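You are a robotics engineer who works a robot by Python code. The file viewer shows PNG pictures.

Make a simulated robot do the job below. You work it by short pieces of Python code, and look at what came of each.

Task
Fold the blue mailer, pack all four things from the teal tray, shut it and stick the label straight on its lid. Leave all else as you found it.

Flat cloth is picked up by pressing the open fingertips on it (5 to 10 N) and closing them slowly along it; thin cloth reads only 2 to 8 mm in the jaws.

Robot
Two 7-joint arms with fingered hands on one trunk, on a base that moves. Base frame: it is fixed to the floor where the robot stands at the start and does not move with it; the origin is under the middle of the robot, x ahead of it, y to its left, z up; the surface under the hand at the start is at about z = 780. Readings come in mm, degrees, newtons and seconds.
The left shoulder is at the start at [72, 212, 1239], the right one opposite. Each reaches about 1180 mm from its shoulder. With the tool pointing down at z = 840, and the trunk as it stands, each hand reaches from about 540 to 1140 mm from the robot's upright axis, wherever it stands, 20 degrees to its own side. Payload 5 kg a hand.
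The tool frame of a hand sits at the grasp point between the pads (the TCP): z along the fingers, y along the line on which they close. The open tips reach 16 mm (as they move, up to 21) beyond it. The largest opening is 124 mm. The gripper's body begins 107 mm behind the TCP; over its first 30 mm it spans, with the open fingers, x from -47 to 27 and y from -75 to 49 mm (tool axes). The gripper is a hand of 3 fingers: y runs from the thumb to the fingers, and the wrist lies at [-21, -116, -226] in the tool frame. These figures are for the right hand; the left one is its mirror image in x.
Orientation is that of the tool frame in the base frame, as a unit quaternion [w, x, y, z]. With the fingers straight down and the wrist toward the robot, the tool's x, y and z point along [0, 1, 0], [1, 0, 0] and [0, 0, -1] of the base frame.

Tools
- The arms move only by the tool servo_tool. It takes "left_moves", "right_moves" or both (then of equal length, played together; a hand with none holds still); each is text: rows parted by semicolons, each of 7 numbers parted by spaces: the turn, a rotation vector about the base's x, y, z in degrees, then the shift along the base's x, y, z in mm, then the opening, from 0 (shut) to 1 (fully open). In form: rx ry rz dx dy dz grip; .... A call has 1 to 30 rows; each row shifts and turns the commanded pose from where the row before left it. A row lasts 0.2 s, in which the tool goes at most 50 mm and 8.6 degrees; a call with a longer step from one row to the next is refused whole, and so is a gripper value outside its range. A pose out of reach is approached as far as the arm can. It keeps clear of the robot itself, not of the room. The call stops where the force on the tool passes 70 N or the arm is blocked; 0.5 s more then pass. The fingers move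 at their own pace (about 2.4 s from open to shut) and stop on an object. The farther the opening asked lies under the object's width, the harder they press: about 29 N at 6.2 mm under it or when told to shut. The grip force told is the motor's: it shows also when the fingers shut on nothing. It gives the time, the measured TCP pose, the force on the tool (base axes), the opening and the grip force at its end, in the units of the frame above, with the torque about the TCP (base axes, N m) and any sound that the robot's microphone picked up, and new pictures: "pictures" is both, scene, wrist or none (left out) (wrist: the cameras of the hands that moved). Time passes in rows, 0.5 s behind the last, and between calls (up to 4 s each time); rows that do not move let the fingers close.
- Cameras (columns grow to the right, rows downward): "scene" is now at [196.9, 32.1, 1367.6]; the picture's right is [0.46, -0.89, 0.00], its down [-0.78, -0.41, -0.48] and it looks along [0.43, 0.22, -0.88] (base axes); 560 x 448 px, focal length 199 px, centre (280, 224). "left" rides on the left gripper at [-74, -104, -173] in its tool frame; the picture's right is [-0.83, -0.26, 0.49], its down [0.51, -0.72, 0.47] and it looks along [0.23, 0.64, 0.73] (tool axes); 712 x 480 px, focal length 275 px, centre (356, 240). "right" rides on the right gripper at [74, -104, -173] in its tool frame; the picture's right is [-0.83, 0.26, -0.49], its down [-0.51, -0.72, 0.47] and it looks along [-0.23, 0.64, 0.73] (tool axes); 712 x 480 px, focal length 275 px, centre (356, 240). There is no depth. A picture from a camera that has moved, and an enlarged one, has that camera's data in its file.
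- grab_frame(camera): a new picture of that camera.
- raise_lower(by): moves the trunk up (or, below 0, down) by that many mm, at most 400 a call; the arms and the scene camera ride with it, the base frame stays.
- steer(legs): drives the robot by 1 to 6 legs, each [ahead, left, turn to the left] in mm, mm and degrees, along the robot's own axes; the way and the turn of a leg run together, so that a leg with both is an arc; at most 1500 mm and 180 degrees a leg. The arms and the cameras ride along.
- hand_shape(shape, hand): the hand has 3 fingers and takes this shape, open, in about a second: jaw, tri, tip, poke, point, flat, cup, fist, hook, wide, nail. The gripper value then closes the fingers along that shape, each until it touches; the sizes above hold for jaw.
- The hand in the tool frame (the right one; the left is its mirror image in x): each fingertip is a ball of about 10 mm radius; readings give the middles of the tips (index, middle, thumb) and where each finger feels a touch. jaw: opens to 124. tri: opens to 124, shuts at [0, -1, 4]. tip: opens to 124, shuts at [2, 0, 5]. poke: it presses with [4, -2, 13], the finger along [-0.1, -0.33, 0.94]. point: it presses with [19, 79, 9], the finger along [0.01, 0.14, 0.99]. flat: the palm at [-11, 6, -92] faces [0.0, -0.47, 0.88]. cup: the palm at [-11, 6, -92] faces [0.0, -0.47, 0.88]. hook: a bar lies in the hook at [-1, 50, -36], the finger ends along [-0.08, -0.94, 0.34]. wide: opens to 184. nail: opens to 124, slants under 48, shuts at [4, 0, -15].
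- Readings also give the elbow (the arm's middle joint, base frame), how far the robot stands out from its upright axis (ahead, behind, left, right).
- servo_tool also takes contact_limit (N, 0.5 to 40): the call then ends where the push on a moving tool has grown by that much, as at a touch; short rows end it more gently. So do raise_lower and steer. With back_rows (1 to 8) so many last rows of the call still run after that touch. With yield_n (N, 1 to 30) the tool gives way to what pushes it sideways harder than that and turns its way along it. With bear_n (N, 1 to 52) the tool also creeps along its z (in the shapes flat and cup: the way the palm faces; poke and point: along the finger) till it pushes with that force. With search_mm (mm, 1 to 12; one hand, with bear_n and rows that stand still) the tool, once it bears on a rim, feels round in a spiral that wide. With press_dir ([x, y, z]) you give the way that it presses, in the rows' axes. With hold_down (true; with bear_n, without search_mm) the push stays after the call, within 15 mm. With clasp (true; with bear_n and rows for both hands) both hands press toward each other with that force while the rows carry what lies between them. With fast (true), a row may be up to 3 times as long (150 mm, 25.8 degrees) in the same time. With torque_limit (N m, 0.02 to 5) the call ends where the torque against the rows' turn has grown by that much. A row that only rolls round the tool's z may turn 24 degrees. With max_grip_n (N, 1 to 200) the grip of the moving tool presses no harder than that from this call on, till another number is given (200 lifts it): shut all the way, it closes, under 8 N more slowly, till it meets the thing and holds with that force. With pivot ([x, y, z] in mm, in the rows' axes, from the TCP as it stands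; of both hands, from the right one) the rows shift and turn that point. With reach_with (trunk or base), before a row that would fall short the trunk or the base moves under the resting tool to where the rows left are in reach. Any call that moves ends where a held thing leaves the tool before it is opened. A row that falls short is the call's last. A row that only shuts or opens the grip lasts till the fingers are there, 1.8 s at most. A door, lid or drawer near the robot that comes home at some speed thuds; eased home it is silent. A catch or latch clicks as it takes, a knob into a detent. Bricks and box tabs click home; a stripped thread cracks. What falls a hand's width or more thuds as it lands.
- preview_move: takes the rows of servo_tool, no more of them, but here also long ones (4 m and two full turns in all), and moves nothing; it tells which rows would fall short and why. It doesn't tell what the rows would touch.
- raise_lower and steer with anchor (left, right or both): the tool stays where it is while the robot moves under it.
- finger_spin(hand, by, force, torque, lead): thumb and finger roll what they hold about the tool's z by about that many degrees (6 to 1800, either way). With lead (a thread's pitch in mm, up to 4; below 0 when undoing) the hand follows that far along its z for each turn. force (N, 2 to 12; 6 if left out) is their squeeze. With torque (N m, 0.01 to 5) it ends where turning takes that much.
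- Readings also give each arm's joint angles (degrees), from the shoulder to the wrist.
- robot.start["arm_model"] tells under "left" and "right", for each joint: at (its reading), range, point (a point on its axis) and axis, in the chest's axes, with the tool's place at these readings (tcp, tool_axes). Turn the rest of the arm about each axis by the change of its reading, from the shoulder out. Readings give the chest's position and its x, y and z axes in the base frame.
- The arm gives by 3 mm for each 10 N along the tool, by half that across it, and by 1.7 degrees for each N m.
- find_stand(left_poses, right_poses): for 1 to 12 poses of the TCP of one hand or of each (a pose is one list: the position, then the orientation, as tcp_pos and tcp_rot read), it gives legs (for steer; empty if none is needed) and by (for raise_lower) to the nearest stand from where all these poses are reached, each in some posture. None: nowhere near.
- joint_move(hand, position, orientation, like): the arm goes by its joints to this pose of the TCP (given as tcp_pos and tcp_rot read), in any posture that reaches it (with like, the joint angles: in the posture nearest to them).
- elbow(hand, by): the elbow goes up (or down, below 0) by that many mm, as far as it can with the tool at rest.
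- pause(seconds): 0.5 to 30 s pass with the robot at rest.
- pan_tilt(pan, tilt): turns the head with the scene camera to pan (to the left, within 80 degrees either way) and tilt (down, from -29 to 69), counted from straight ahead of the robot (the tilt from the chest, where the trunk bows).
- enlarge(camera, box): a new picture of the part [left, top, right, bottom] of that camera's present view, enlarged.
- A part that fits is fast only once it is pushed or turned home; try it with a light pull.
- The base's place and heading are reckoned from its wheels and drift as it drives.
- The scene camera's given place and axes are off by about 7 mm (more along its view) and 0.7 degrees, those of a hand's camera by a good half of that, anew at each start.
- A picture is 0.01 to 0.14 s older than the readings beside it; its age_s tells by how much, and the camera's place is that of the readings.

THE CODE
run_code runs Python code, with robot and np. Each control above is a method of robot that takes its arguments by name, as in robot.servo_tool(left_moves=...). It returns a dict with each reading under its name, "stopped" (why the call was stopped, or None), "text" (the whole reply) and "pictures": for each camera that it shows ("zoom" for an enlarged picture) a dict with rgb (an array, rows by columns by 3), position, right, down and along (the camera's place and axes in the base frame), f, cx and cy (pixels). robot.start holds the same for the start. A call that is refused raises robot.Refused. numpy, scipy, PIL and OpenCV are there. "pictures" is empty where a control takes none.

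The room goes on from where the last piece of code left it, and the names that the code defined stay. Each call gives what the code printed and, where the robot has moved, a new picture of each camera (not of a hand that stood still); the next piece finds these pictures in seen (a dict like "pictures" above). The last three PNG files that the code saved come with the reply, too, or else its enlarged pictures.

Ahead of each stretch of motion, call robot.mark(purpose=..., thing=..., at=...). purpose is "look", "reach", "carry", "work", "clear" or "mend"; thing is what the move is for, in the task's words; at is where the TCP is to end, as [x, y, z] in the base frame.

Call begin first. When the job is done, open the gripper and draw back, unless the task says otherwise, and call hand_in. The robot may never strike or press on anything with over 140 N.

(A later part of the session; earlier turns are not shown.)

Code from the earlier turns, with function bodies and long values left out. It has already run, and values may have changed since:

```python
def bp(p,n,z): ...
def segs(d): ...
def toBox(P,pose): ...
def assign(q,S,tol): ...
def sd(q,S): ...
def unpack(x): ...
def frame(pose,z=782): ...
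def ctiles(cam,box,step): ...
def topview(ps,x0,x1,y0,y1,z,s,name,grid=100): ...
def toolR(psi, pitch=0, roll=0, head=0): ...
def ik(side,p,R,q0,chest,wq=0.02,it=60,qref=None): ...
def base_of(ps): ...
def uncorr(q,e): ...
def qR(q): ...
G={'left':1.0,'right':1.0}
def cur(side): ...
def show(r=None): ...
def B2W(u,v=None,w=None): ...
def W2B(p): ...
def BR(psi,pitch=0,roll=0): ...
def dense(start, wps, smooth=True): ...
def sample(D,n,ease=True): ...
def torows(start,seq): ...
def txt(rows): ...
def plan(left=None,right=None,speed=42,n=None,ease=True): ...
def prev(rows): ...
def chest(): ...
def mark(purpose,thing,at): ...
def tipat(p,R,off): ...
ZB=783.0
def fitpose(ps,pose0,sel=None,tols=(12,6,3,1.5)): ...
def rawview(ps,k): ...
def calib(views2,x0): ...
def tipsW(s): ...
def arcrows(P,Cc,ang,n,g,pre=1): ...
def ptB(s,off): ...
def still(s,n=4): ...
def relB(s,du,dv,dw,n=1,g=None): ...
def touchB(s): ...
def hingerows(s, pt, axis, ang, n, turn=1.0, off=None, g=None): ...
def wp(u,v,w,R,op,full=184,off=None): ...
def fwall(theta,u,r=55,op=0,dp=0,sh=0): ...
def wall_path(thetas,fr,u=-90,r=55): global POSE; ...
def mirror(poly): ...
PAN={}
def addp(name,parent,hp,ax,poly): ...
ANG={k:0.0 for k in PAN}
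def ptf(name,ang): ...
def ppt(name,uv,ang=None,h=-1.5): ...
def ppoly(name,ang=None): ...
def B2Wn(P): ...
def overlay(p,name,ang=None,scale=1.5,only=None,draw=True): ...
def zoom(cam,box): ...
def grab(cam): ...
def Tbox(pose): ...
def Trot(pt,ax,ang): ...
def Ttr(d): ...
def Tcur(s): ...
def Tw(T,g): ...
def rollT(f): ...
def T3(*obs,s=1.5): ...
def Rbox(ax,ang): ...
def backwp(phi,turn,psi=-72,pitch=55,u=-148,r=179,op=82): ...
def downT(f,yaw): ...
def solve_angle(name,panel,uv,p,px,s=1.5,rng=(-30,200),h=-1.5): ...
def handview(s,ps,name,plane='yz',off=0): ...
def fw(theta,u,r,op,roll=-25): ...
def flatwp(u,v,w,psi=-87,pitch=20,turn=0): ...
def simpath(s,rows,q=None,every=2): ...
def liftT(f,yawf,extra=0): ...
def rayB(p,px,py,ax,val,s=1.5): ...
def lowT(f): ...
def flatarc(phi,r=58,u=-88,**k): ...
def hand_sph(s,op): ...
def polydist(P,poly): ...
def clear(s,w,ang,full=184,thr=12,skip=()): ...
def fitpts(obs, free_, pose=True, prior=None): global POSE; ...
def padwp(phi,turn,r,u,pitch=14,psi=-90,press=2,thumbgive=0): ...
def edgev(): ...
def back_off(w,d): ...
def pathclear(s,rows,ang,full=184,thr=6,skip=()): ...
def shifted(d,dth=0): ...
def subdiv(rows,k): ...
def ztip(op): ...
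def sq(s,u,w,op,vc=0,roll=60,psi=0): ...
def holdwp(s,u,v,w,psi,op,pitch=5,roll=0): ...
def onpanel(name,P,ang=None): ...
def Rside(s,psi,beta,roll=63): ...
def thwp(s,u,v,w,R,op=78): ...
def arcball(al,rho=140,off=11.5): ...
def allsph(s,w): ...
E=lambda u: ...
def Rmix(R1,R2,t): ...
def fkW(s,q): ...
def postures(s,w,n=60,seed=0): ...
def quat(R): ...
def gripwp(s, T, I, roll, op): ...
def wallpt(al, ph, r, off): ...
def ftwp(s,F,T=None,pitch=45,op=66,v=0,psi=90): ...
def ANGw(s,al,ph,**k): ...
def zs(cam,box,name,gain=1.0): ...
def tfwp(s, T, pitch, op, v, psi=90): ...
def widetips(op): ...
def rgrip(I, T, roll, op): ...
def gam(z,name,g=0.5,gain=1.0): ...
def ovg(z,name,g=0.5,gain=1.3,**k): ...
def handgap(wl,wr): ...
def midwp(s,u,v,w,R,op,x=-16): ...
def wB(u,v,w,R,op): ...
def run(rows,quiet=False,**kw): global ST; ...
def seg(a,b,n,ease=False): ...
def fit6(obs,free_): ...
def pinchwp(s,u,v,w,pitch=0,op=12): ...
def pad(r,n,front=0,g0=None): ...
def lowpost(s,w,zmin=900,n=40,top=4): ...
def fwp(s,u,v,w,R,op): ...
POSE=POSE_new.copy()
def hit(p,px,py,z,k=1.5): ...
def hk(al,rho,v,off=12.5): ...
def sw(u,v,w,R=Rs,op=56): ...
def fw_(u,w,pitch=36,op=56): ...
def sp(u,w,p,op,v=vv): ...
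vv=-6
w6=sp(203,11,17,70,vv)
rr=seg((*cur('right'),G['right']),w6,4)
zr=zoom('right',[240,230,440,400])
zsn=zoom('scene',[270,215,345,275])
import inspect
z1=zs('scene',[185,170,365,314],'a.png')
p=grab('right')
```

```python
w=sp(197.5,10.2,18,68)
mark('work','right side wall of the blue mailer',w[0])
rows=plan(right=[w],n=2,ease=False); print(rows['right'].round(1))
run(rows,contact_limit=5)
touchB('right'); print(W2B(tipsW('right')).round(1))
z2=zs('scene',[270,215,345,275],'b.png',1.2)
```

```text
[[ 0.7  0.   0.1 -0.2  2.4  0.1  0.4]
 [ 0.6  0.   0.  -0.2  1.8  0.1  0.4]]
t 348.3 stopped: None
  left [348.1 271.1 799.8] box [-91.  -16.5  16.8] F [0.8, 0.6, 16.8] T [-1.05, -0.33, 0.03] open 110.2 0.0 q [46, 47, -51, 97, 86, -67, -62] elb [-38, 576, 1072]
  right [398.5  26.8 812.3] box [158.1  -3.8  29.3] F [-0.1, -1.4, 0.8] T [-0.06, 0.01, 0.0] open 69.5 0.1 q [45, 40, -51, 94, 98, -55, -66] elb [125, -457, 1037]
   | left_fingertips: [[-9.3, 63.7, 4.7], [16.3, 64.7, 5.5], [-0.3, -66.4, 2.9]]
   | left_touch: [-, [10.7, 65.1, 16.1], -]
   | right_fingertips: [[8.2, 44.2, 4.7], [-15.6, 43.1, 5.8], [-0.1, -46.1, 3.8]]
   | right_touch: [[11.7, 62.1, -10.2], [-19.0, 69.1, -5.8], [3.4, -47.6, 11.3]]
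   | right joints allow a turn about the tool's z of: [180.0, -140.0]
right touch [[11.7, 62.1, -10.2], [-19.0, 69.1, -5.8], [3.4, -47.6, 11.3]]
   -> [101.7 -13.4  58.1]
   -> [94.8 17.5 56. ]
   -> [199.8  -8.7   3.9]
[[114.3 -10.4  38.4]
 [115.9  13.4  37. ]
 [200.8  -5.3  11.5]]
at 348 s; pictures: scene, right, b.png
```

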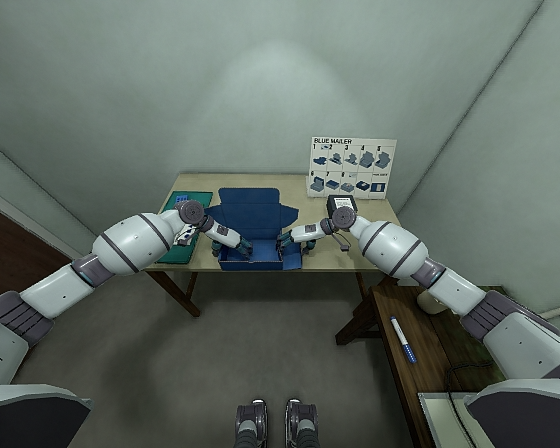

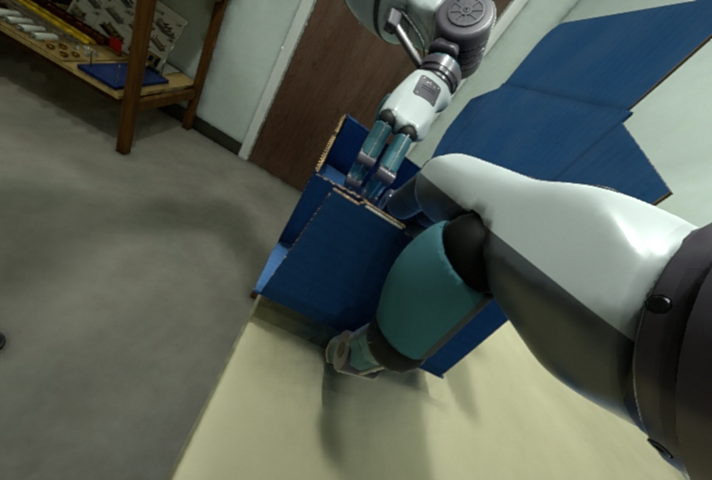

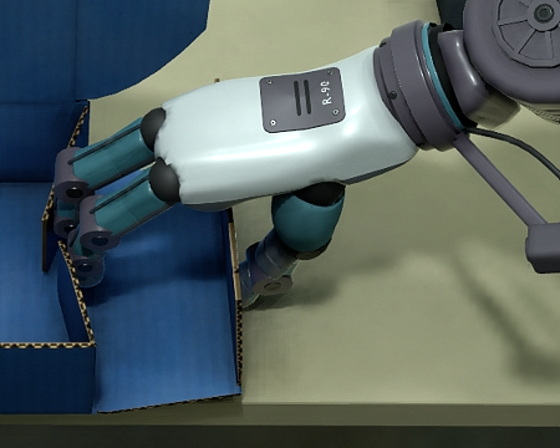

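```python
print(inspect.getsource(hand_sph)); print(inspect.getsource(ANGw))
K=[(25,78,19,68),(35,76,20,66),(43,73,23,66),(52,69,36,84),(62,65,42,100),(76,60,41,104),(90,57,37,76)]
WP=[]
for al,rho,p,op in K:
    T=arcball(al,rho,12); w=sp(T[0],T[1],p,op); WP.append(w)
    F=np.array(T)+(op+21)*np.array([-np.cos(np.radians(p)),np.sin(np.radians(p))])
    a=dict(ANG); a.update(oR=al,sR=39,iR=39,eFR=90,eBR=90)
    print(al,np.round(T,1),F.round(1),'tip',wallpt(al,78,78,0).round(0),clear('right',w,a,thr=14,skip=('base',))[:7], 'gap',np.round(handgap((*cur('left'),G['left']),w),0) if True else '')
```

```text
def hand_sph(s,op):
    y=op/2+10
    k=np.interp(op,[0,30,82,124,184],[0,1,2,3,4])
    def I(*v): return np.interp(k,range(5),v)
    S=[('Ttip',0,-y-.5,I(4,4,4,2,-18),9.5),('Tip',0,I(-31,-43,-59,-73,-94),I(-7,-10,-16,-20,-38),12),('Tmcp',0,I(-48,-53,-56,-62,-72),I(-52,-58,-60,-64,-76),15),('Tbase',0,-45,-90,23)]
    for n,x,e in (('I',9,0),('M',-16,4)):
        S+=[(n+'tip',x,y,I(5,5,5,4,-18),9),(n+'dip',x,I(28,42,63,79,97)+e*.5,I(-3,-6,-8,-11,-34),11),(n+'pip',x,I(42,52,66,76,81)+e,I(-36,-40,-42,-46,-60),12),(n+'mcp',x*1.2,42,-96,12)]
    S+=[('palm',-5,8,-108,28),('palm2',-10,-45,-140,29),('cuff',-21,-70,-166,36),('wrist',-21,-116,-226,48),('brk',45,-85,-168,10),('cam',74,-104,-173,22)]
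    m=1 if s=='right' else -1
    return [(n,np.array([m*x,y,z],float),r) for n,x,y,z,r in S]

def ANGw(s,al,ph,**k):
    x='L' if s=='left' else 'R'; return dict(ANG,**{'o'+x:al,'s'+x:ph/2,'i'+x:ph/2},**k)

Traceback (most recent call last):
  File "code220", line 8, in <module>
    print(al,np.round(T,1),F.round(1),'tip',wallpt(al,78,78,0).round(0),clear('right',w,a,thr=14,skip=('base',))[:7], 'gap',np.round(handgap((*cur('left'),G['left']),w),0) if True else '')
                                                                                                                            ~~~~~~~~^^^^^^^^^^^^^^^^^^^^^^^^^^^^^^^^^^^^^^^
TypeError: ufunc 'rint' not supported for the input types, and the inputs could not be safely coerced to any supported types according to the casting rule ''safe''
at 348 s; pictures: none, as the robot has not moved
```

```python
WP=[]
for al,rho,p,op in K:
    T=arcball(al,rho,12); w=sp(T[0],T[1],p,op); WP.append(w)
    F=np.array(T)+(op+21)*np.array([-np.cos(np.radians(p)),np.sin(np.radians(p))])
    a=dict(ANG); a.update(oR=al,sR=39,iR=39,eFR=90,eBR=90)
    print(al,np.round(T,1),F.round(1),'tip',wallpt(al,78,78,0).round(0),clear('right',w,a,thr=14,skip=('base',))[:7], 'gap',handgap((*cur('left'),G['left']),w))
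```

```text
25 [196.1  20.6] [111.9  49.6] tip [176. 113.] [(-6, 'Mtip', 'eBR'), (-5, 'Itip', 'eFR'), (1, 'Ttip', 'oR'), (1, 'Ttip', 'sR'), (2, 'Idip', 'eFR'), (3, 'Mdip', 'eBR'), (4, 'Tip', 'iR')] gap (93.6, 'Mpip', 'Idip')
35 [189.4  32.3] [107.7  62. ] tip [156. 121.] [(-2, 'Mtip', 'eBR'), (-1, 'Itip', 'eFR'), (1, 'Ttip', 'oR'), (1, 'Ttip', 'sR'), (6, 'Tip', 'iR'), (6, 'Tip', 'sR'), (7, 'Ttip', 'iR')] gap (90.6, 'Mpip', 'Idip')
43 [181.9  39.5] [101.8  73.5] tip [138. 125.] [(1, 'Ttip', 'oR'), (2, 'Ttip', 'sR'), (7, 'Itip', 'eFR'), (7, 'Mtip', 'eBR'), (7, 'Tip', 'sR'), (8, 'Tip', 'iR'), (8, 'Tip', 'oR')] gap (88.1, 'Mpip', 'Idip')
52 [172.2  45.5] [ 87.3 107.2] tip [118. 126.] [(1, 'Ttip', 'oR'), (4, 'Ttip', 'sR'), (8, 'Tip', 'oR'), (8, 'Tip', 'sR'), (10, 'Tip', 'iR'), (10, 'Ttip', 'iR')] gap (89.2, 'Mpip', 'Itip')
62 [161.4  50.3] [ 71.5 131.2] tip [ 96. 124.] [(1, 'Ttip', 'oR'), (6, 'Ttip', 'sR'), (9, 'Tip', 'oR'), (9, 'Tip', 'sR'), (12, 'Tip', 'iR'), (13, 'Ttip', 'iR')] gap (88.9, 'Mpip', 'Itip')
76 [146.5  53.8] [ 52.1 135.8] tip [ 66. 114.] [(1, 'Ttip', 'oR'), (10, 'Ttip', 'sR'), (12, 'Tip', 'oR'), (12, 'Tip', 'sR')] gap (78.4, 'Mpip', 'Itip')
90 [132.3  55.5] [ 54.8 113.9] tip [40. 98.] [(1, 'Ttip', 'oR'), (4, 'Ttip', 'eFR'), (7, 'Itip', 'iR'), (7, 'Mtip', 'iR'), (7, 'Ttip', 'eBR'), (13, 'Ttip', 'sR')] gap (64.8, 'Mpip', 'Itip')
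at 348 s; pictures: none, as the robot has not moved
```

```python
mark('work','right side wall of the blue mailer',WP[4][0])
R=[];a=(*cur('right'),G['right'])
for w,n in zip(WP[:5],[2,2,2,3,3]):
    R.append(seg(a,w,n)); a=w
rows={'right':np.vstack(R)}; print(rows['right'].round(1))
run(rows,contact_limit=8)
touchB('right'); print(W2B(tipsW('right')).round(1))
z2=zs('scene',[255,205,345,277],'b.png',1.2)
```

```text
[[ 0.6  0.1  0.1 -0.8  1.3  4.8  0.4]
 [ 0.6  0.1  0.1 -0.8  1.3  4.8  0.4]
 [ 0.5  0.1 -0.  -0.4  2.4  5.6  0.4]
 [ 0.5  0.1  0.  -0.5  2.8  6.5  0.4]
 [ 1.4  0.2 -0.  -0.5  3.   4.4  0.4]
 [ 1.6  0.2  0.  -0.5  3.4  4.9  0.4]
 [ 4.2  0.5  0.  -0.5  3.7  6.4  0.4]
 [ 4.4  0.5 -0.  -0.6  3.8  6.6  0.4]
 [ 4.2  0.5  0.  -0.5  3.7  6.4  0.5]
 [ 1.9  0.2 -0.  -0.6  4.2  4.6  0.5]
 [ 2.1  0.2 -0.  -0.7  4.5  4.9  0.5]
 [ 1.9  0.2 -0.  -0.6  4.2  4.6  0.5]]
t 351.9 stopped: None
  left [349.5 270.8 799.5] box [-90.5 -15.2  16.5] F [0.1, -0.4, 16.1] T [-1.08, -0.31, 0.01] open 110.1 0.1 q [46, 47, -51, 97, 86, -67, -62] elb [-38, 576, 1072]
  right [390.4  64.1 875.9] box [120.   -6.2  92.9] F [-0.2, -1.4, -0.9] T [-0.05, 0.01, -0.04] open 103.0 0.1 q [37, 36, -39, 91, 119, -57, -84] elb [87, -432, 994]
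   | left_fingertips: [[-9.3, 63.7, 4.7], [15.0, 64.5, 4.7], [-0.3, -66.4, 2.9]]
   | left_touch: [-, [12.1, 66.5, 15.6], -]
   | right_fingertips: [[7.6, 59.1, 5.4], [-16.4, 60.7, 4.6], [0.0, -67.3, 2.8]]
   | right_touch: [-, -, [-0.6, -57.2, 2.4]]
   | right joints allow a turn about the tool's z of: [40.0, -120.0]
right touch [None, None, [-0.6, -57.2, 2.4]]
   -> [160.9  -6.9  52.8]
[[ 72.2 -12.2 128.4]
 [ 72.4  11.8 130.1]
 [168.1  -7.7  45.8]]
at 352 s; pictures: scene, right, b.png
```

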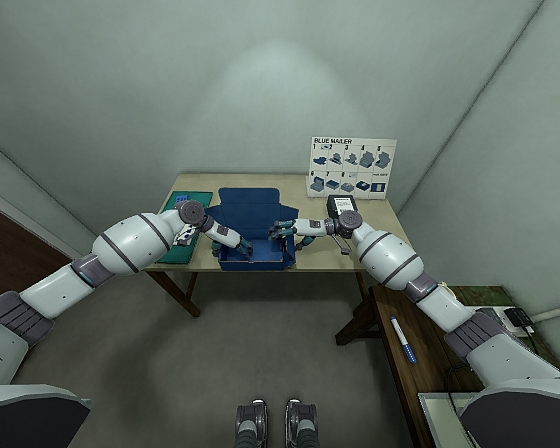

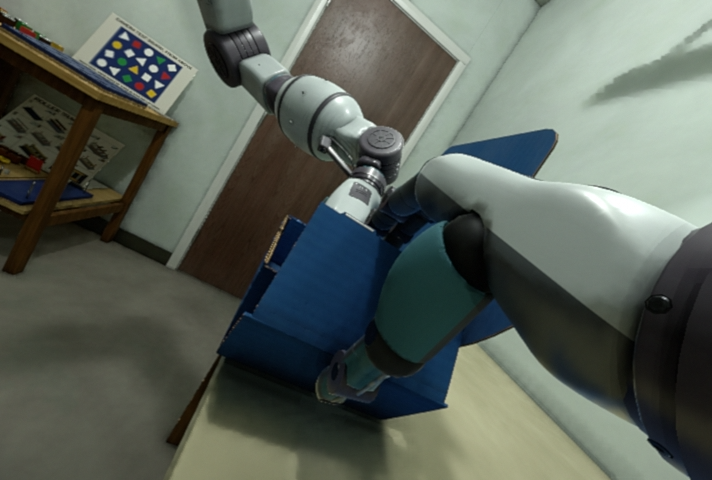

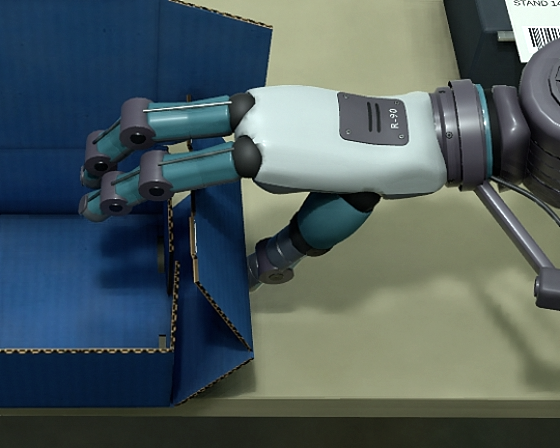

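```python
vv2=-8
W2=[sp(147,53.5,41,104),ftwp('right',(58,116),(135,55),v=vv2),ftwp('right',(61,102),(133,54),v=vv2)]
for w in W2: print(W2B(w[0]).round(1), w[2]*184)
mark('work','right side wall of the blue mailer',W2[-1][0])
R=[];a=(*cur('right'),G['right'])
for w,n in zip(W2,[3,3,2]):
    R.append(seg(a,w,n)); a=w
rows={'right':np.vstack(R)}; print(rows['right'].round(1))
q=simpath('right',rows['right'],2)
run(rows,contact_limit=8)
touchB('right'); print(W2B(tipsW('right')).round(1))
z2=zs('scene',[255,205,345,277],'b.png',1.2)
```

```text
[102.5  -4.9  97.5] 103.99999999999999
[ 99.2 -11.5  89.7] 77.2344135219425
[ 99.4 -11.5  82.4] 65.53323061113575
[[-0.3 -0.  -0.  -0.5  5.8  1.5  0.6]
 [-0.3 -0.  -0.  -0.5  5.8  1.5  0.6]
 [-0.3 -0.  -0.  -0.5  5.8  1.5  0.6]
 [-0.9 -0.1  0.7 -2.3  0.7 -2.6  0.5]
 [-0.9 -0.1  0.7 -2.3  0.7 -2.6  0.5]
 [-0.9 -0.1  0.7 -2.3  0.7 -2.6  0.4]
 [-2.4 -0.4 -0.   0.  -0.1 -3.8  0.4]
 [-2.2 -0.3  0.   0.  -0.1 -3.5  0.4]]
Traceback (most recent call last):
  File "code223", line 9, in <module>
    q=simpath('right',rows['right'],2)
  File "code51", line 6, in simpath
    q,err,pts=ik(s,p,R,q,chest())
              ~~^^^^^^^^^^^^^^^^^
  File "code13", line 11, in ik
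    pp,RR,pts,axs=fk(side,q)
                  ~~^^^^^^^^
  File "code7", line 11, in fk
    Ri=Rot.from_rotvec(a*np.radians(q[i]-m['at'][i])).as_matrix()
                                    ~^^^
IndexError: too many indices for array: array is 0-dimensional, but 1 were indexed
at 352 s; pictures: none, as the robot has not moved
```

```python
simpath('right',rows['right'],every=2)
prev(rows)
```

```text
0 [37, 36, -40, 92, 119, -56, -83] 0.1 elb [90, -434, 996] wr [439, -162, 969]
2 [38, 35, -41, 92, 117, -55, -81] 0.0 elb [96, -430, 998] wr [438, -150, 975]
4 [39, 35, -43, 92, 116, -56, -80] 0.1 elb [101, -431, 1002] wr [438, -144, 977]
6 [41, 36, -45, 93, 114, -55, -78] 0.0 elb [110, -434, 1010] wr [437, -136, 983]
7 [42, 37, -47, 94, 112, -54, -76] 0.0 elb [116, -436, 1015] wr [437, -132, 989]
8 rows: every row is in reach
right fingertips at the last pose, as now bent (base frame): [[366.0, 135.0, 894.0], [390.0, 140.0, 895.0], [390.0, 31.0, 825.0]]
at 352 s; pictures: scene
```

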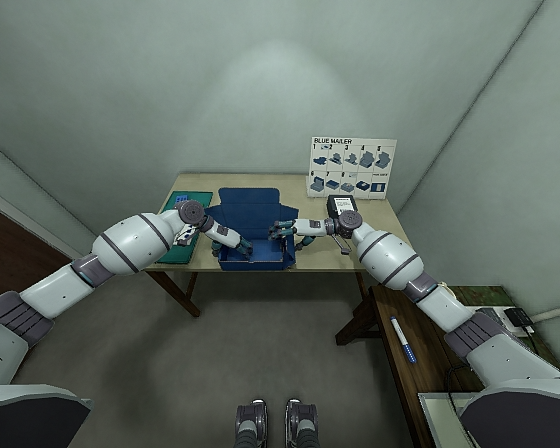

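```python
run(rows,contact_limit=8)
touchB('right'); print(W2B(tipsW('right')).round(1))
z2=zs('scene',[255,205,345,277],'b.png',1.2)
```

```text
t 354.4 stopped: stopped in row 8 (right hand): the force on the tool changed by as much as was asked; the commanded pose now lies on the row's line, as far along as the tool got
  left [348.7 273.1 801. ] box [-92.9 -15.6  18. ] F [-1.7, 5.6, 2.9] T [-0.43, -0.1, -0.02] open 110.5 0.0 q [46, 47, -50, 97, 87, -67, -63] elb [-44, 575, 1073]
  right [386.7  81.5 869.6] box [102.2  -7.2  86.6] F [1.5, -4.5, -0.4] T [-0.33, 0.01, -0.1] open 79.7 25.4 q [41, 36, -44, 93, 113, -56, -77] elb [111, -430, 1006]
   | left_fingertips: [[-9.3, 63.7, 4.7], [15.7, 63.8, 6.2], [-0.6, -67.5, 2.7]]
   | left_touch: [-, [10.1, 64.8, 16.3], [-4.2, -42.1, -57.6]]
   | right_fingertips: [[8.2, 49.1, 5.4], [-15.2, 47.5, 3.9], [-0.7, -50.8, 3.9]]
   | right_touch: [[9.8, 45.1, -3.5], [-16.1, 45.0, -4.1], [-0.6, -42.5, 6.2]]
   | right joints allow a turn about the tool's z of: [40.0, -130.0]
   | stopped in row 8 (right hand): the force on the tool changed by as much as was asked; the commanded pose now lies on the row's line, as far along as the tool got
right touch [[9.8, 45.1, -3.5], [-16.1, 45.0, -4.1], [-0.6, -42.5, 6.2]]
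   -> [ 67.6 -16.7 115.8]
   -> [ 68.2   9.2 116.2]
   -> [133.1  -6.8  56.7]
[[ 59.1 -15.1 110.9]
 [ 61.5   8.3 111.2]
 [141.2  -6.7  53.8]]
at 354 s; pictures: scene, right, b.png
```

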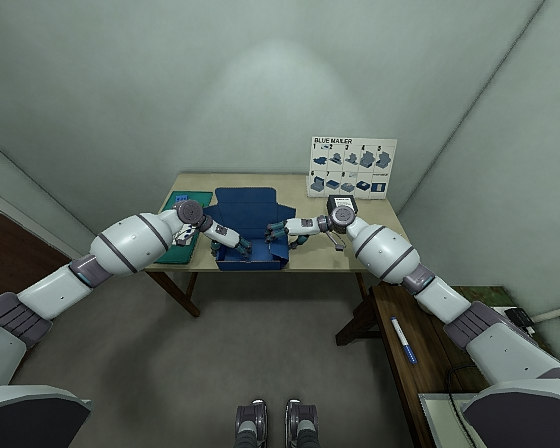

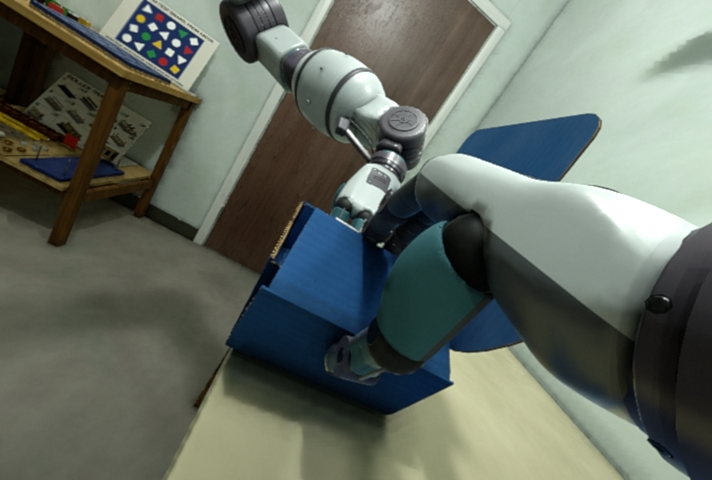

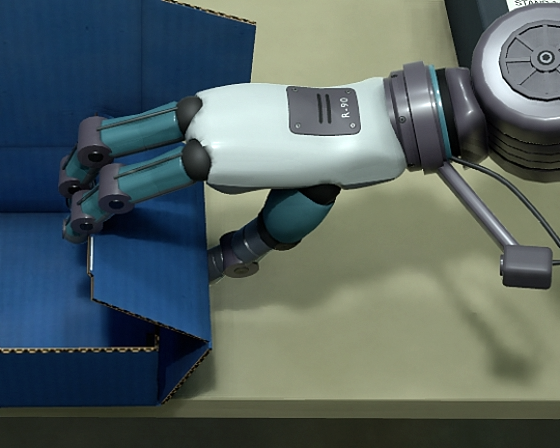

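```python
z1=zs('scene',[185,170,365,314],'a.png')
z2=zoom('scene',[255,215,325,271]); ovg(z2,'b.png',0.7,1.2,draw=False)
ovg(z1,'a.png',0.7,1.2,draw=False)
print({k:PAN[k] for k in ['F','B','oR','sR','iR','oL','lid','fR']})
```

```text
{'F': {'parent': 'base', 'hp': array([  0. , -76.3,  -1.5]), 'ax': array([-1.,  0.,  0.]), 'poly': array([[-117.3,  -76.3,   -1.5],
       [ 117.3,  -76.3,   -1.5],
       [ 117.3, -153.8,   -1.5],
       [  11. , -153.8,   -1.5],
       [   0. , -143. ,   -1.5],
       [ -11. , -153.8,   -1.5],
       [-117.3, -153.8,   -1.5]])}, 'B': {'parent': 'base', 'hp': array([ 0. , 76.3, -1.5]), 'ax': array([1., 0., 0.]), 'poly': array([[-117.3,   76.3,   -1.5],
       [ 117.3,   76.3,   -1.5],
       [ 117.3,  154. ,   -1.5],
       [-117.3,  154. ,   -1.5]])}, 'oR': {'parent': 'base', 'hp': array([120.3,   0. ,  -1.5]), 'ax': array([ 0., -1.,  0.]), 'poly': array([[120.3, -77.3,  -1.5],
       [198.5, -77.3,  -1.5],
       [198.5,  77.3,  -1.5],
       [120.3,  77.3,  -1.5]])}, 'sR': {'parent': 'oR', 'hp': array([198.5,   0. ,  -1.5]), 'ax': array([ 0., -1.,  0.]), 'poly': array([[198.5, -73.3,  -1.5],
       [205. , -73.3,  -1.5],
       [205. ,  73.3,  -1.5],
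       [198.5,  73.3,  -1.5]])}, 'iR': {'parent': 'sR', 'hp': array([205. ,   0. ,  -1.5]), 'ax': array([ 0., -1.,  0.]), 'poly': array([[205. , -73.3,  -1.5],
       [280.5, -70.4,  -1.5],
       [280.5, -55. ,  -1.5],
       [283.5, -54. ,  -1.5],
       [283.5, -26. ,  -1.5],
       [280.5, -25. ,  -1.5],
       [280.5,  25. ,  -1.5],
       [283.5,  26. ,  -1.5],
       [283.5,  54. ,  -1.5],
       [280.5,  55. ,  -1.5],
       [280.5,  70.4,  -1.5],
       [205. ,  73.3,  -1.5]])}, 'oL': {'parent': 'base', 'hp': array([-120.3,    0. ,   -1.5]), 'ax': array([0., 1., 0.]), 'poly': array([[-120.3,  -77.3,   -1.5],
       [-198.5,  -77.3,   -1.5],
       [-198.5,   77.3,   -1.5],
       [-120.3,   77.3,   -1.5]])}, 'lid': {'parent': 'B', 'hp': array([  0. , 154. ,  -1.5]), 'ax': array([1., 0., 0.]), 'poly': array([[-109.5,  154. ,   -1.5],
       [ 109.5,  154. ,   -1.5],
       [ 109.5,  303. ,   -1.5],
       [-109.5,  303. ,   -1.5]])}, 'fR': {'parent': 'lid', 'hp': array([109.5,   0. ,  -1.5]), 'ax': array([ 0., -1.,  0.]), 'poly': array([[109.5, 157. ,  -1.5],
       [122. , 159. ,  -1.5],
       [136. , 167. ,  -1.5],
       [152. , 183. ,  -1.5],
       [165. , 200. ,  -1.5],
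       [177.6, 220. ,  -1.5],
       [177.6, 272. ,  -1.5],
       [109.5, 296. ,  -1.5]])}}
at 354 s; pictures: b.png, a.png
```

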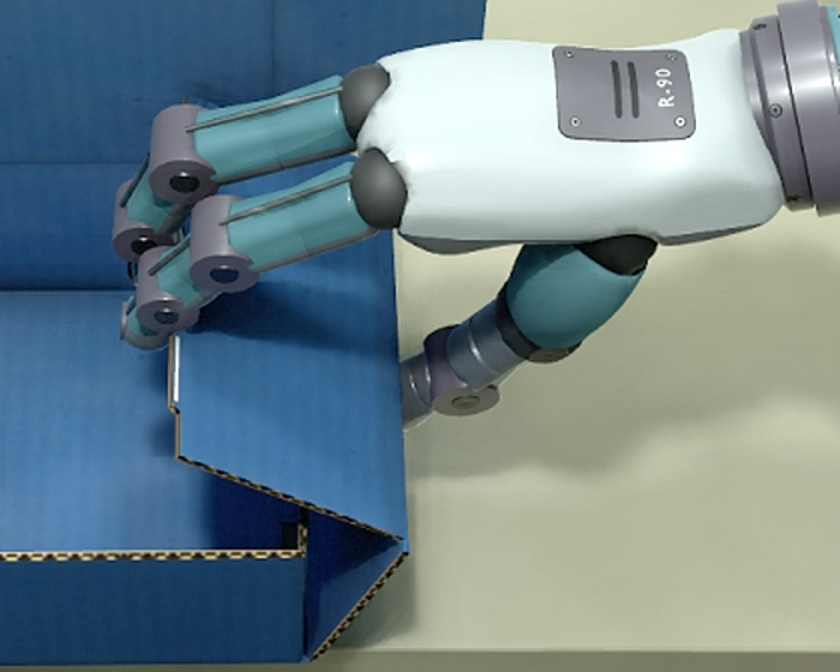

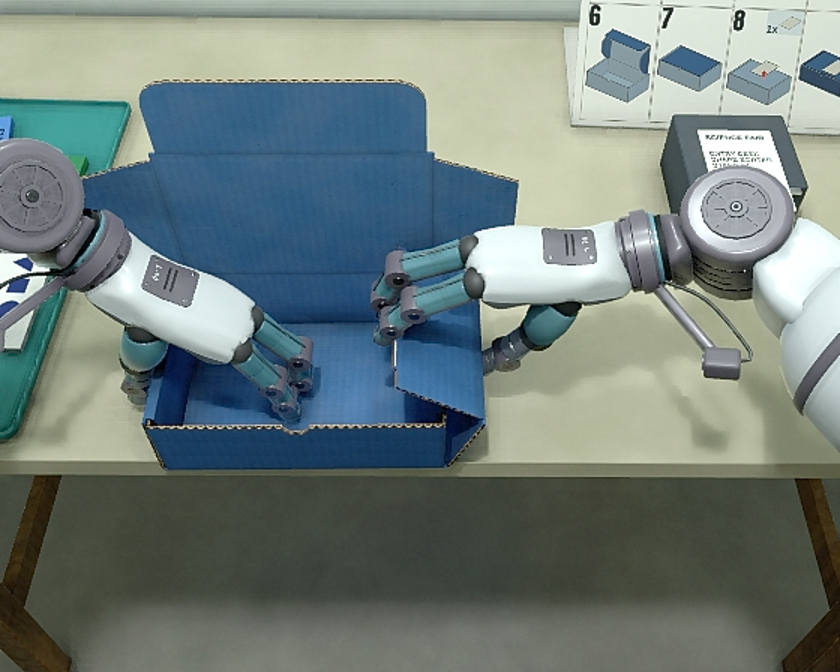

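```python
ANG.update(oR=65,sR=40,iR=40)
obs=[(z2,304,552,'F',(117.3,-153.8)),(z2,304,660,'F',(117.3,-76.3)),(z2,408,551,'oR',(198.5,-77.3)),(z2,178,458,'iR',(280.5,-70.4)),(z2,402,540,'iR',(205,-73.3)),
     (z1,147,426,'F',(-117.3,-153.8)),(z1,167,468,'F',(-117.3,-76.3)),(z1,444,424,'F',(117.3,-153.8)),(z1,298,431,'F',(0,-143)),(z1,518,181,'fR',(177.6,272)),(z1,433,152,'lid',(109.5,303)),(z1,150,153,'lid',(-109.5,303))]
fitpts(obs,['F','oR','sR','iR','B'])
print(W2B(tipsW('right')).round(1)); print(W2B(tipsW('left')).round(1)); touchB('left'); touchB('right')
ovg(z2,'b.png',0.7,1.2)
```

```text
pose [377.7 195.7   9.1] {'F': 87.7, 'oR': 67.3, 'sR': 54.8, 'iR': 29.0, 'B': 90.3} res [0.6 2.1 0.3 1.3 2.6 0.2 0.9 0.2 0.4 0.3 0.7 0.8]
[[ 71.  -16.8 110.9]
 [ 73.5   6.6 111.2]
 [153.1  -9.   53.8]]
[[ -18.   -29.1   13. ]
 [ -16.5   -4.2   11.7]
 [-148.5  -13.3   15.5]]
left touch [None, [10.1, 64.8, 16.3], [-4.2, -42.1, -57.6]]
   -> [-15.8  -9.7   1.6]
   -> [-123.1  -18.8   75.7]
right touch [[9.8, 45.1, -3.5], [-16.1, 45.0, -4.1], [-0.6, -42.5, 6.2]]
   -> [ 79.5 -18.5 115.8]
   -> [ 80.3   7.4 116.2]
   -> [145.   -9.   56.7]
at 354 s; pictures: b.png
```

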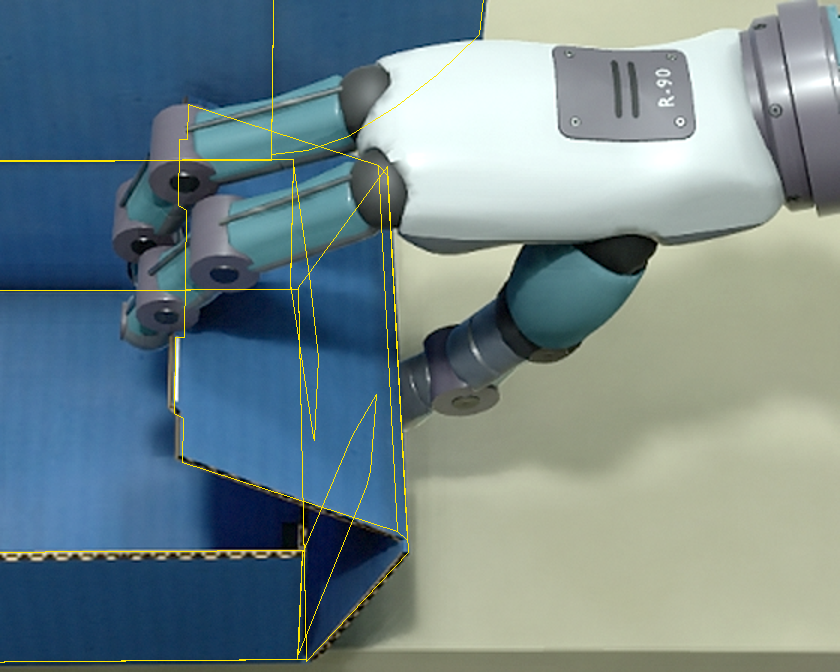

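```python
mark('mend','hold the blue mailer down',cur('left')[0])
run(still('left',4),bear_n=18,hold_down=True)
touchB('left')
```

```text
t 355.8 stopped: None
  left [350.2 269.3 797. ] box [-77.  -15.5  14. ] F [-1.7, 3.8, 15.2] T [-0.86, -0.22, -0.05] open 107.3 0.0 q [46, 47, -50, 96, 87, -66, -64] elb [-45, 571, 1073]
  right [385.1  81.5 868.1] box [113.9 -10.8  85.1] F [2.2, -5.6, 0.3] T [-0.31, 0.07, -0.11] open 71.4 27.4 q [41, 36, -44, 93, 113, -56, -77] elb [111, -433, 1006]
   | left_mean force: [-1.33, 4.59, 12.21]
   | left_still pressing with: 18
   | left_fingertips: [[-9.3, 63.7, 4.7], [15.3, 63.1, 4.3], [0.1, -65.0, 2.9]]
   | left_touch: [-, [9.2, 65.4, 13.8], [-3.7, -39.1, -63.2]]
   | right_mean force: [2.07, -5.1, -0.03]
   | right_fingertips: [[8.8, 45.4, 6.2], [-15.7, 42.2, 4.1], [-0.7, -49.6, 4.0]]
   | right_touch: [[10.9, 46.0, -14.3], [-15.6, 47.1, -11.2], [-0.7, -43.2, 5.7]]
   | left joints allow a turn about the tool's z of: [140.0, -210.0]
left touch [None, [9.2, 65.4, 13.8], [-3.7, -39.1, -63.2]]
   -> [-11.1  -9.8   1. ]
   -> [-117.   -17.9   76.7]
at 356 s; pictures: scene, right, left
```

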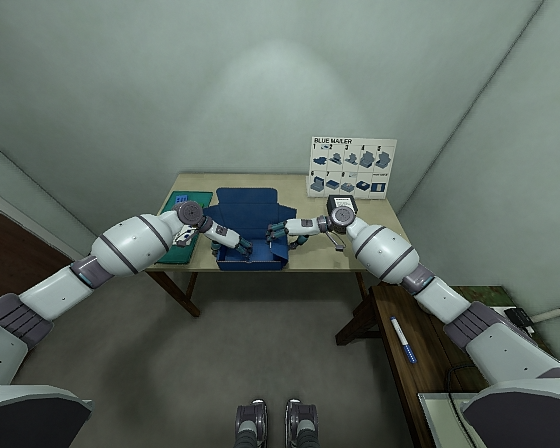

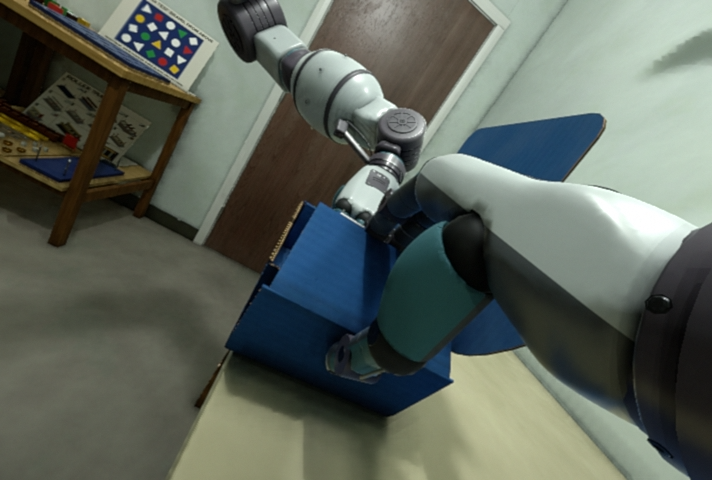

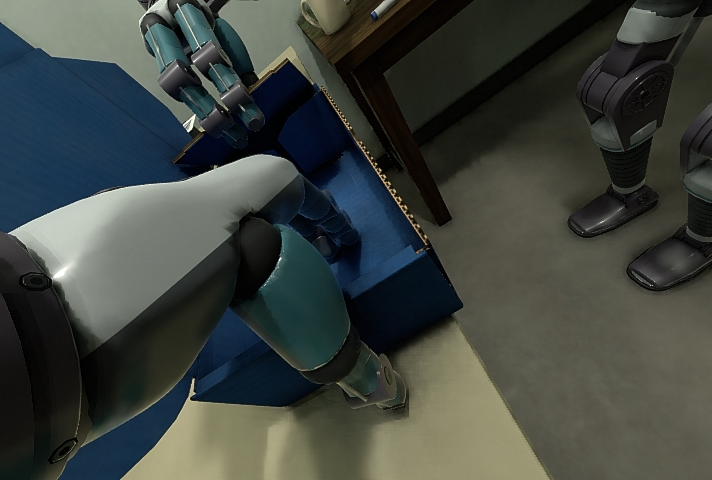

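```python
vv2=-9
S_=[((62,138),(149,55),4),((58,140),(139,56),2),((64,127),(131,56),3),((68,108),(131.5,53),3)]
W2=[ftwp('right',F,T,v=vv2) for F,T,n in S_]
for w in W2: print(W2B(w[0]).round(1), round(w[2]*184))
mark('mend','right side wall of the blue mailer',W2[-1][0])
R=[];a=(*cur('right'),G['right'])
for w,(F,T,n) in zip(W2,S_):
    R.append(seg(a,w,n)); a=w
rows={'right':np.vstack(R)}
rows['right'][:2,6]=[85/184,100/184]
print(rows['right'].round(1))
run(rows,contact_limit=14)
touchB('right'); print(W2B(tipsW('right')).round(1))
z2=zs('scene',[255,205,345,277],'b.png',1.2)
```

```text
[108.6 -12.5 100.5] 99
[101.8 -12.5 101.8] 96
[100.8 -12.5  95.3] 77
[102.6 -12.5  84.6] 63
[[ 2.   0.3  0.2 -0.6  1.3  3.9  0.5]
 [ 2.   0.3  0.2 -0.6  1.3  3.9  0.5]
 [ 1.9  0.3  0.2 -0.6  1.2  3.7  0.5]
 [ 2.   0.3  0.2 -0.6  1.3  3.9  0.5]
 [ 1.2  0.2 -0.  -0.5  3.4  0.7  0.5]
 [ 1.2  0.2  0.  -0.5  3.4  0.7  0.5]
 [ 0.2  0.  -0.  -0.1  0.3 -2.2  0.5]
 [ 0.2  0.  -0.  -0.1  0.3 -2.2  0.5]
 [ 0.2  0.   0.  -0.1  0.3 -2.2  0.4]
 [-1.9 -0.3  0.   0.1 -0.6 -3.6  0.4]
 [-1.9 -0.3 -0.   0.1 -0.6 -3.6  0.4]
 [-1.9 -0.3 -0.   0.1 -0.6 -3.6  0.3]]
t 358.6 stopped: None
  left [350.5 270.4 797.6] box [-78.1 -15.1  14.6] F [-0.4, 0.9, 17.5] T [-1.13, -0.34, -0.03] open 110.5 0.0 q [45, 47, -50, 96, 88, -66, -65] elb [-46, 572, 1072]
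  right [380.7  94.9 870.5] box [100.  -13.   87.5] F [0.8, -2.7, 0.5] T [-0.11, -0.03, -0.03] open 80.7 5.0 q [39, 34, -42, 91, 117, -57, -83] elb [103, -418, 992]
   | left_still pressing with: 18
   | left_fingertips: [[-9.3, 63.7, 4.7], [15.3, 65.3, 5.4], [-0.2, -65.8, 4.4]]
   | left_touch: [-, [12.2, 67.0, 16.5], [-4.7, -36.7, -62.3]]
   | right_fingertips: [[8.2, 44.7, 4.9], [-15.3, 48.7, 4.7], [-1.3, -51.0, 3.9]]
   | right_touch: [-, -, [-0.5, -43.9, 9.9]]
   | right joints allow a turn about the tool's z of: [40.0, -120.0]
right touch [None, None, [-0.5, -43.9, 9.9]]
   -> [126.6 -12.2  51.2]
[[ 63.1 -21.4 113.1]
 [ 60.2   2.  116.1]
 [135.9 -11.4  51.1]]
at 359 s; pictures: scene, right, left, b.png
```

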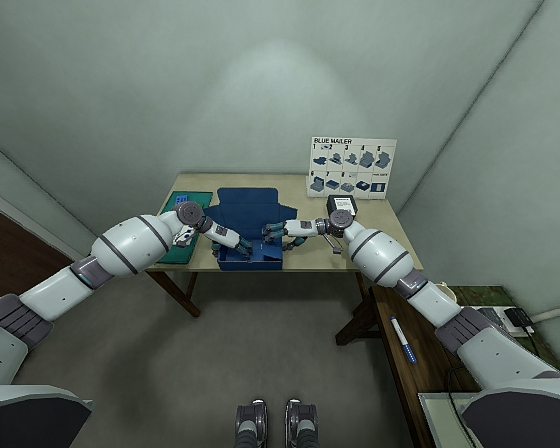

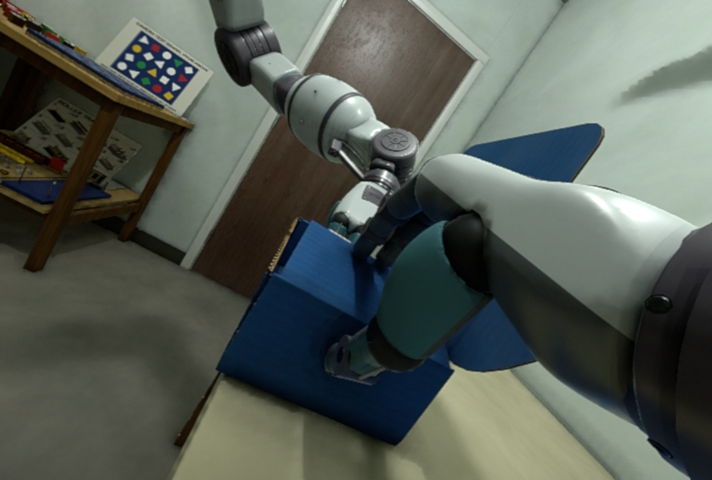

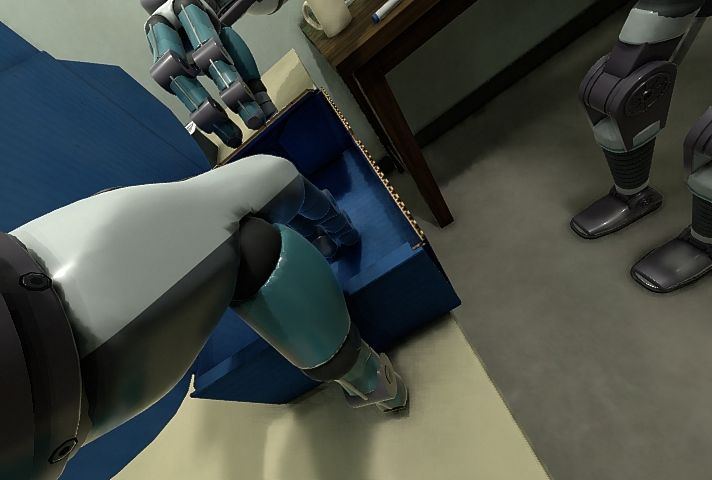

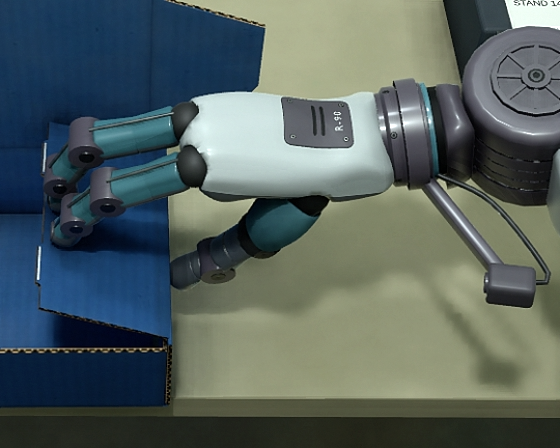

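```python
C,eu,ev=frame(POSE,ZB); POSE[:2]+=4.0*eu[:2]
vv2=-12
S_=[((66,100),(132,52),3),((62,84),(132,46),2),(wallpt(90,120,57,10.5),(132,42),3)]
W2=[ftwp('right',F,T,v=vv2) for F,T,n in S_]
for w in W2: print(W2B(w[0]).round(1), round(w[2]*184))
mark('work','right inner wall of the blue mailer',W2[-1][0])
R=[];a=(*cur('right'),G['right'])
for w,(F,T,n) in zip(W2,S_):
    R.append(seg(a,w,n)); a=w
rows={'right':np.vstack(R)}
rows['right'][0,6]=86/184
print(rows['right'].round(1))
run(rows,contact_limit=14)
touchB('right'); print(W2B(tipsW('right')).round(1))
z2=zs('scene',[255,205,345,277],'b.png',1.2)
```

```text
[101.5 -15.5  80.3] 61
[ 98.9 -15.5  69.6] 59
[ 96.8 -15.5  56.2] 53
[[-1.7 -0.1 -0.  -0.6 -2.  -2.5  0.5]
 [-1.6 -0.1 -0.  -0.5 -1.8 -2.2  0.3]
 [-1.7 -0.1 -0.  -0.6 -2.  -2.5  0.3]
 [-3.7 -0.6 -0.  -0.2  1.3 -5.4  0.3]
 [-3.7 -0.6  0.  -0.2  1.3 -5.4  0.3]
 [-4.6 -0.7 -0.  -0.1  0.7 -4.4  0.3]
 [-4.7 -0.8  0.  -0.1  0.7 -4.6  0.3]
 [-4.6 -0.7  0.  -0.1  0.7 -4.4  0.3]]
t 360.8 stopped: None
  left [350.1 270.3 797.2] box [-82.1 -15.5  14.2] F [-0.1, 1.4, 17.5] T [-1.1, -0.33, 0.02] open 109.7 0.0 q [45, 47, -50, 96, 88, -66, -65] elb [-45, 571, 1073]
  right [378.8  93.2 841.7] box [ 97.4 -15.1  58.7] F [-0.3, -1.2, 4.7] T [0.15, 0.06, 0.04] open 58.8 5.1 q [51, 37, -57, 97, 91, -55, -55] elb [165, -425, 1046]
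   | left_still pressing with: 18
   | left_fingertips: [[-9.3, 63.7, 4.7], [16.0, 65.6, 4.9], [0.1, -66.1, 3.3]]
   | left_touch: [-, [12.2, 66.7, 16.5], [-4.0, -37.2, -64.2]]
   | right_fingertips: [[8.1, 33.3, 4.1], [-16.3, 36.9, 5.1], [0.0, -44.9, 4.2]]
   | right_touch: [[10.8, 30.2, 13.2], -, [-0.2, -34.7, 4.9]]
   | right joints allow a turn about the tool's z of: [170.0, -150.0]
right touch [[10.8, 30.2, 13.2], None, [-0.2, -34.7, 4.9]]
   -> [ 64.7 -25.9  53.8]
   -> [129.6 -15.1  45. ]
[[ 64.1 -23.1  63.4]
 [ 60.4   1.3  63.2]
 [139.6 -15.3  43. ]]
at 361 s; pictures: scene, right, b.png
```

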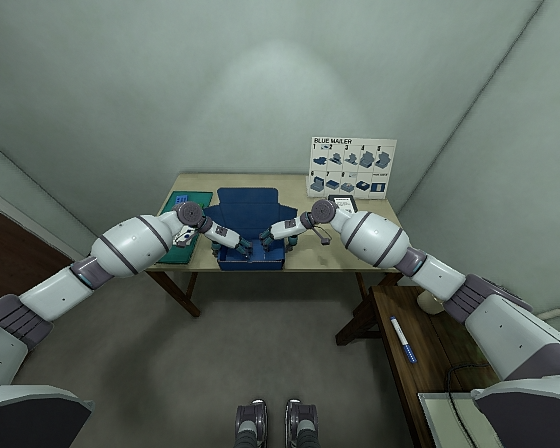

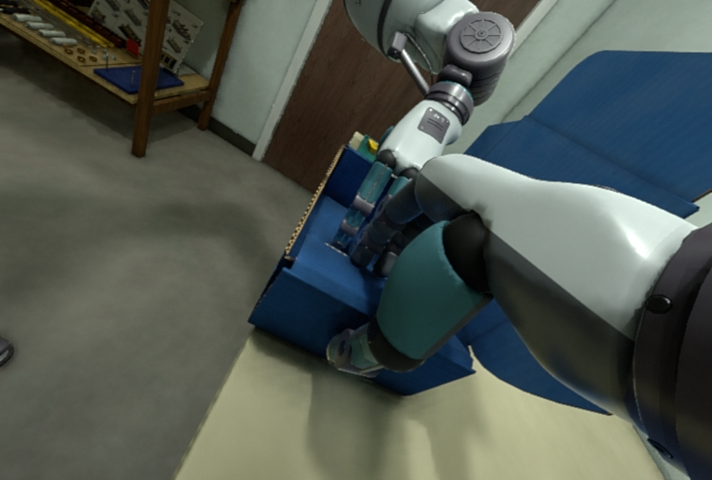

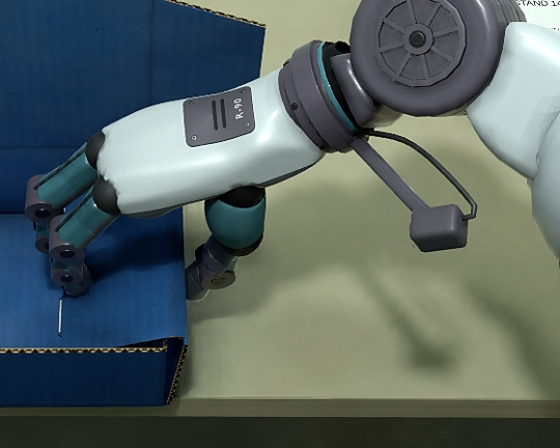

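```python
S_=[((54,60),(125,42),2),(wallpt(90,138,56,10.5)-np.array([3,0]),(128,36),3)]
W2=[ftwp('right',F,T,v=vv2) for F,T,n in S_]
for w in W2: print(W2B(w[0]).round(1), round(w[2]*184))
mark('work','right inner wall of the blue mailer',W2[-1][0])
R=[];a=(*cur('right'),G['right'])
for w,(F,T,n) in zip(W2,S_):
    R.append(seg(a,w,n)); a=w
rows={'right':np.vstack(R)}
rows['right'][1,6]=64/184
print(rows['right'].round(1))
run(rows,contact_limit=12)
touchB('right'); print(W2B(tipsW('right')).round(1))
z2=zs('scene',[255,205,345,277],'b.png',1.2)
```

```text
[ 90.2 -15.5  56. ] 52
[ 97.2 -15.5  45.2] 42
[[-0.4 -0.3  0.1 -0.9  4.  -1.6  0.3]
 [-0.3 -0.2  0.1 -0.6  3.  -1.2  0.3]
 [-2.2 -0.4  0.   0.4 -2.3 -3.7  0.3]
 [-2.  -0.3  0.   0.3 -2.2 -3.4  0.2]
 [-2.2 -0.4 -0.   0.4 -2.3 -3.7  0.2]]
t 362.6 stopped: stopped in row 5 (right hand): the force on the tool changed by as much as was asked; the commanded pose now lies on the row's line, as far along as the tool got
  left [350.2 272.  796.5] box [-83.7 -15.1  13.5] F [-2.1, 9.5, 19.0] T [-1.3, -0.21, -0.16] open 110.0 0.1 q [45, 47, -49, 96, 88, -66, -65] elb [-46, 574, 1070]
  right [380.2  88.1 826.6] box [102.6 -14.6  43.6] F [0.5, -8.1, 0.6] T [-0.02, 0.05, -0.06] open 31.0 14.7 q [53, 36, -60, 97, 84, -58, -50] elb [175, -417, 1053]
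   | left_still pressing with: 18
   | left_fingertips: [[-9.3, 63.7, 4.7], [15.1, 63.2, 4.8], [0.2, -67.7, 3.1]]
   | left_touch: [-, [9.1, 64.6, 16.2], [-3.7, -38.9, -63.4]]
   | right_fingertips: [[8.4, 14.1, 3.1], [-16.5, 19.8, 3.5], [0.3, -27.6, 2.1]]
   | right_touch: [[9.7, 6.1, 4.7], -, [-0.2, -18.9, 4.1]]
   | right joints allow a turn about the tool's z of: [180.0, -150.0]
   | stopped in row 5 (right hand): the force on the tool changed by as much as was asked; the commanded pose now lies on the row's line, as far along as the tool got
right touch [[9.7, 6.1, 4.7], None, [-0.2, -18.9, 4.1]]
   -> [ 95.9 -24.3  39.8]
   -> [120.7 -14.3  36.8]
[[ 88.2 -23.   42.6]
 [ 82.5   1.9  43. ]
 [129.6 -14.8  37.5]]
at 363 s; pictures: scene, right, left, b.png
```

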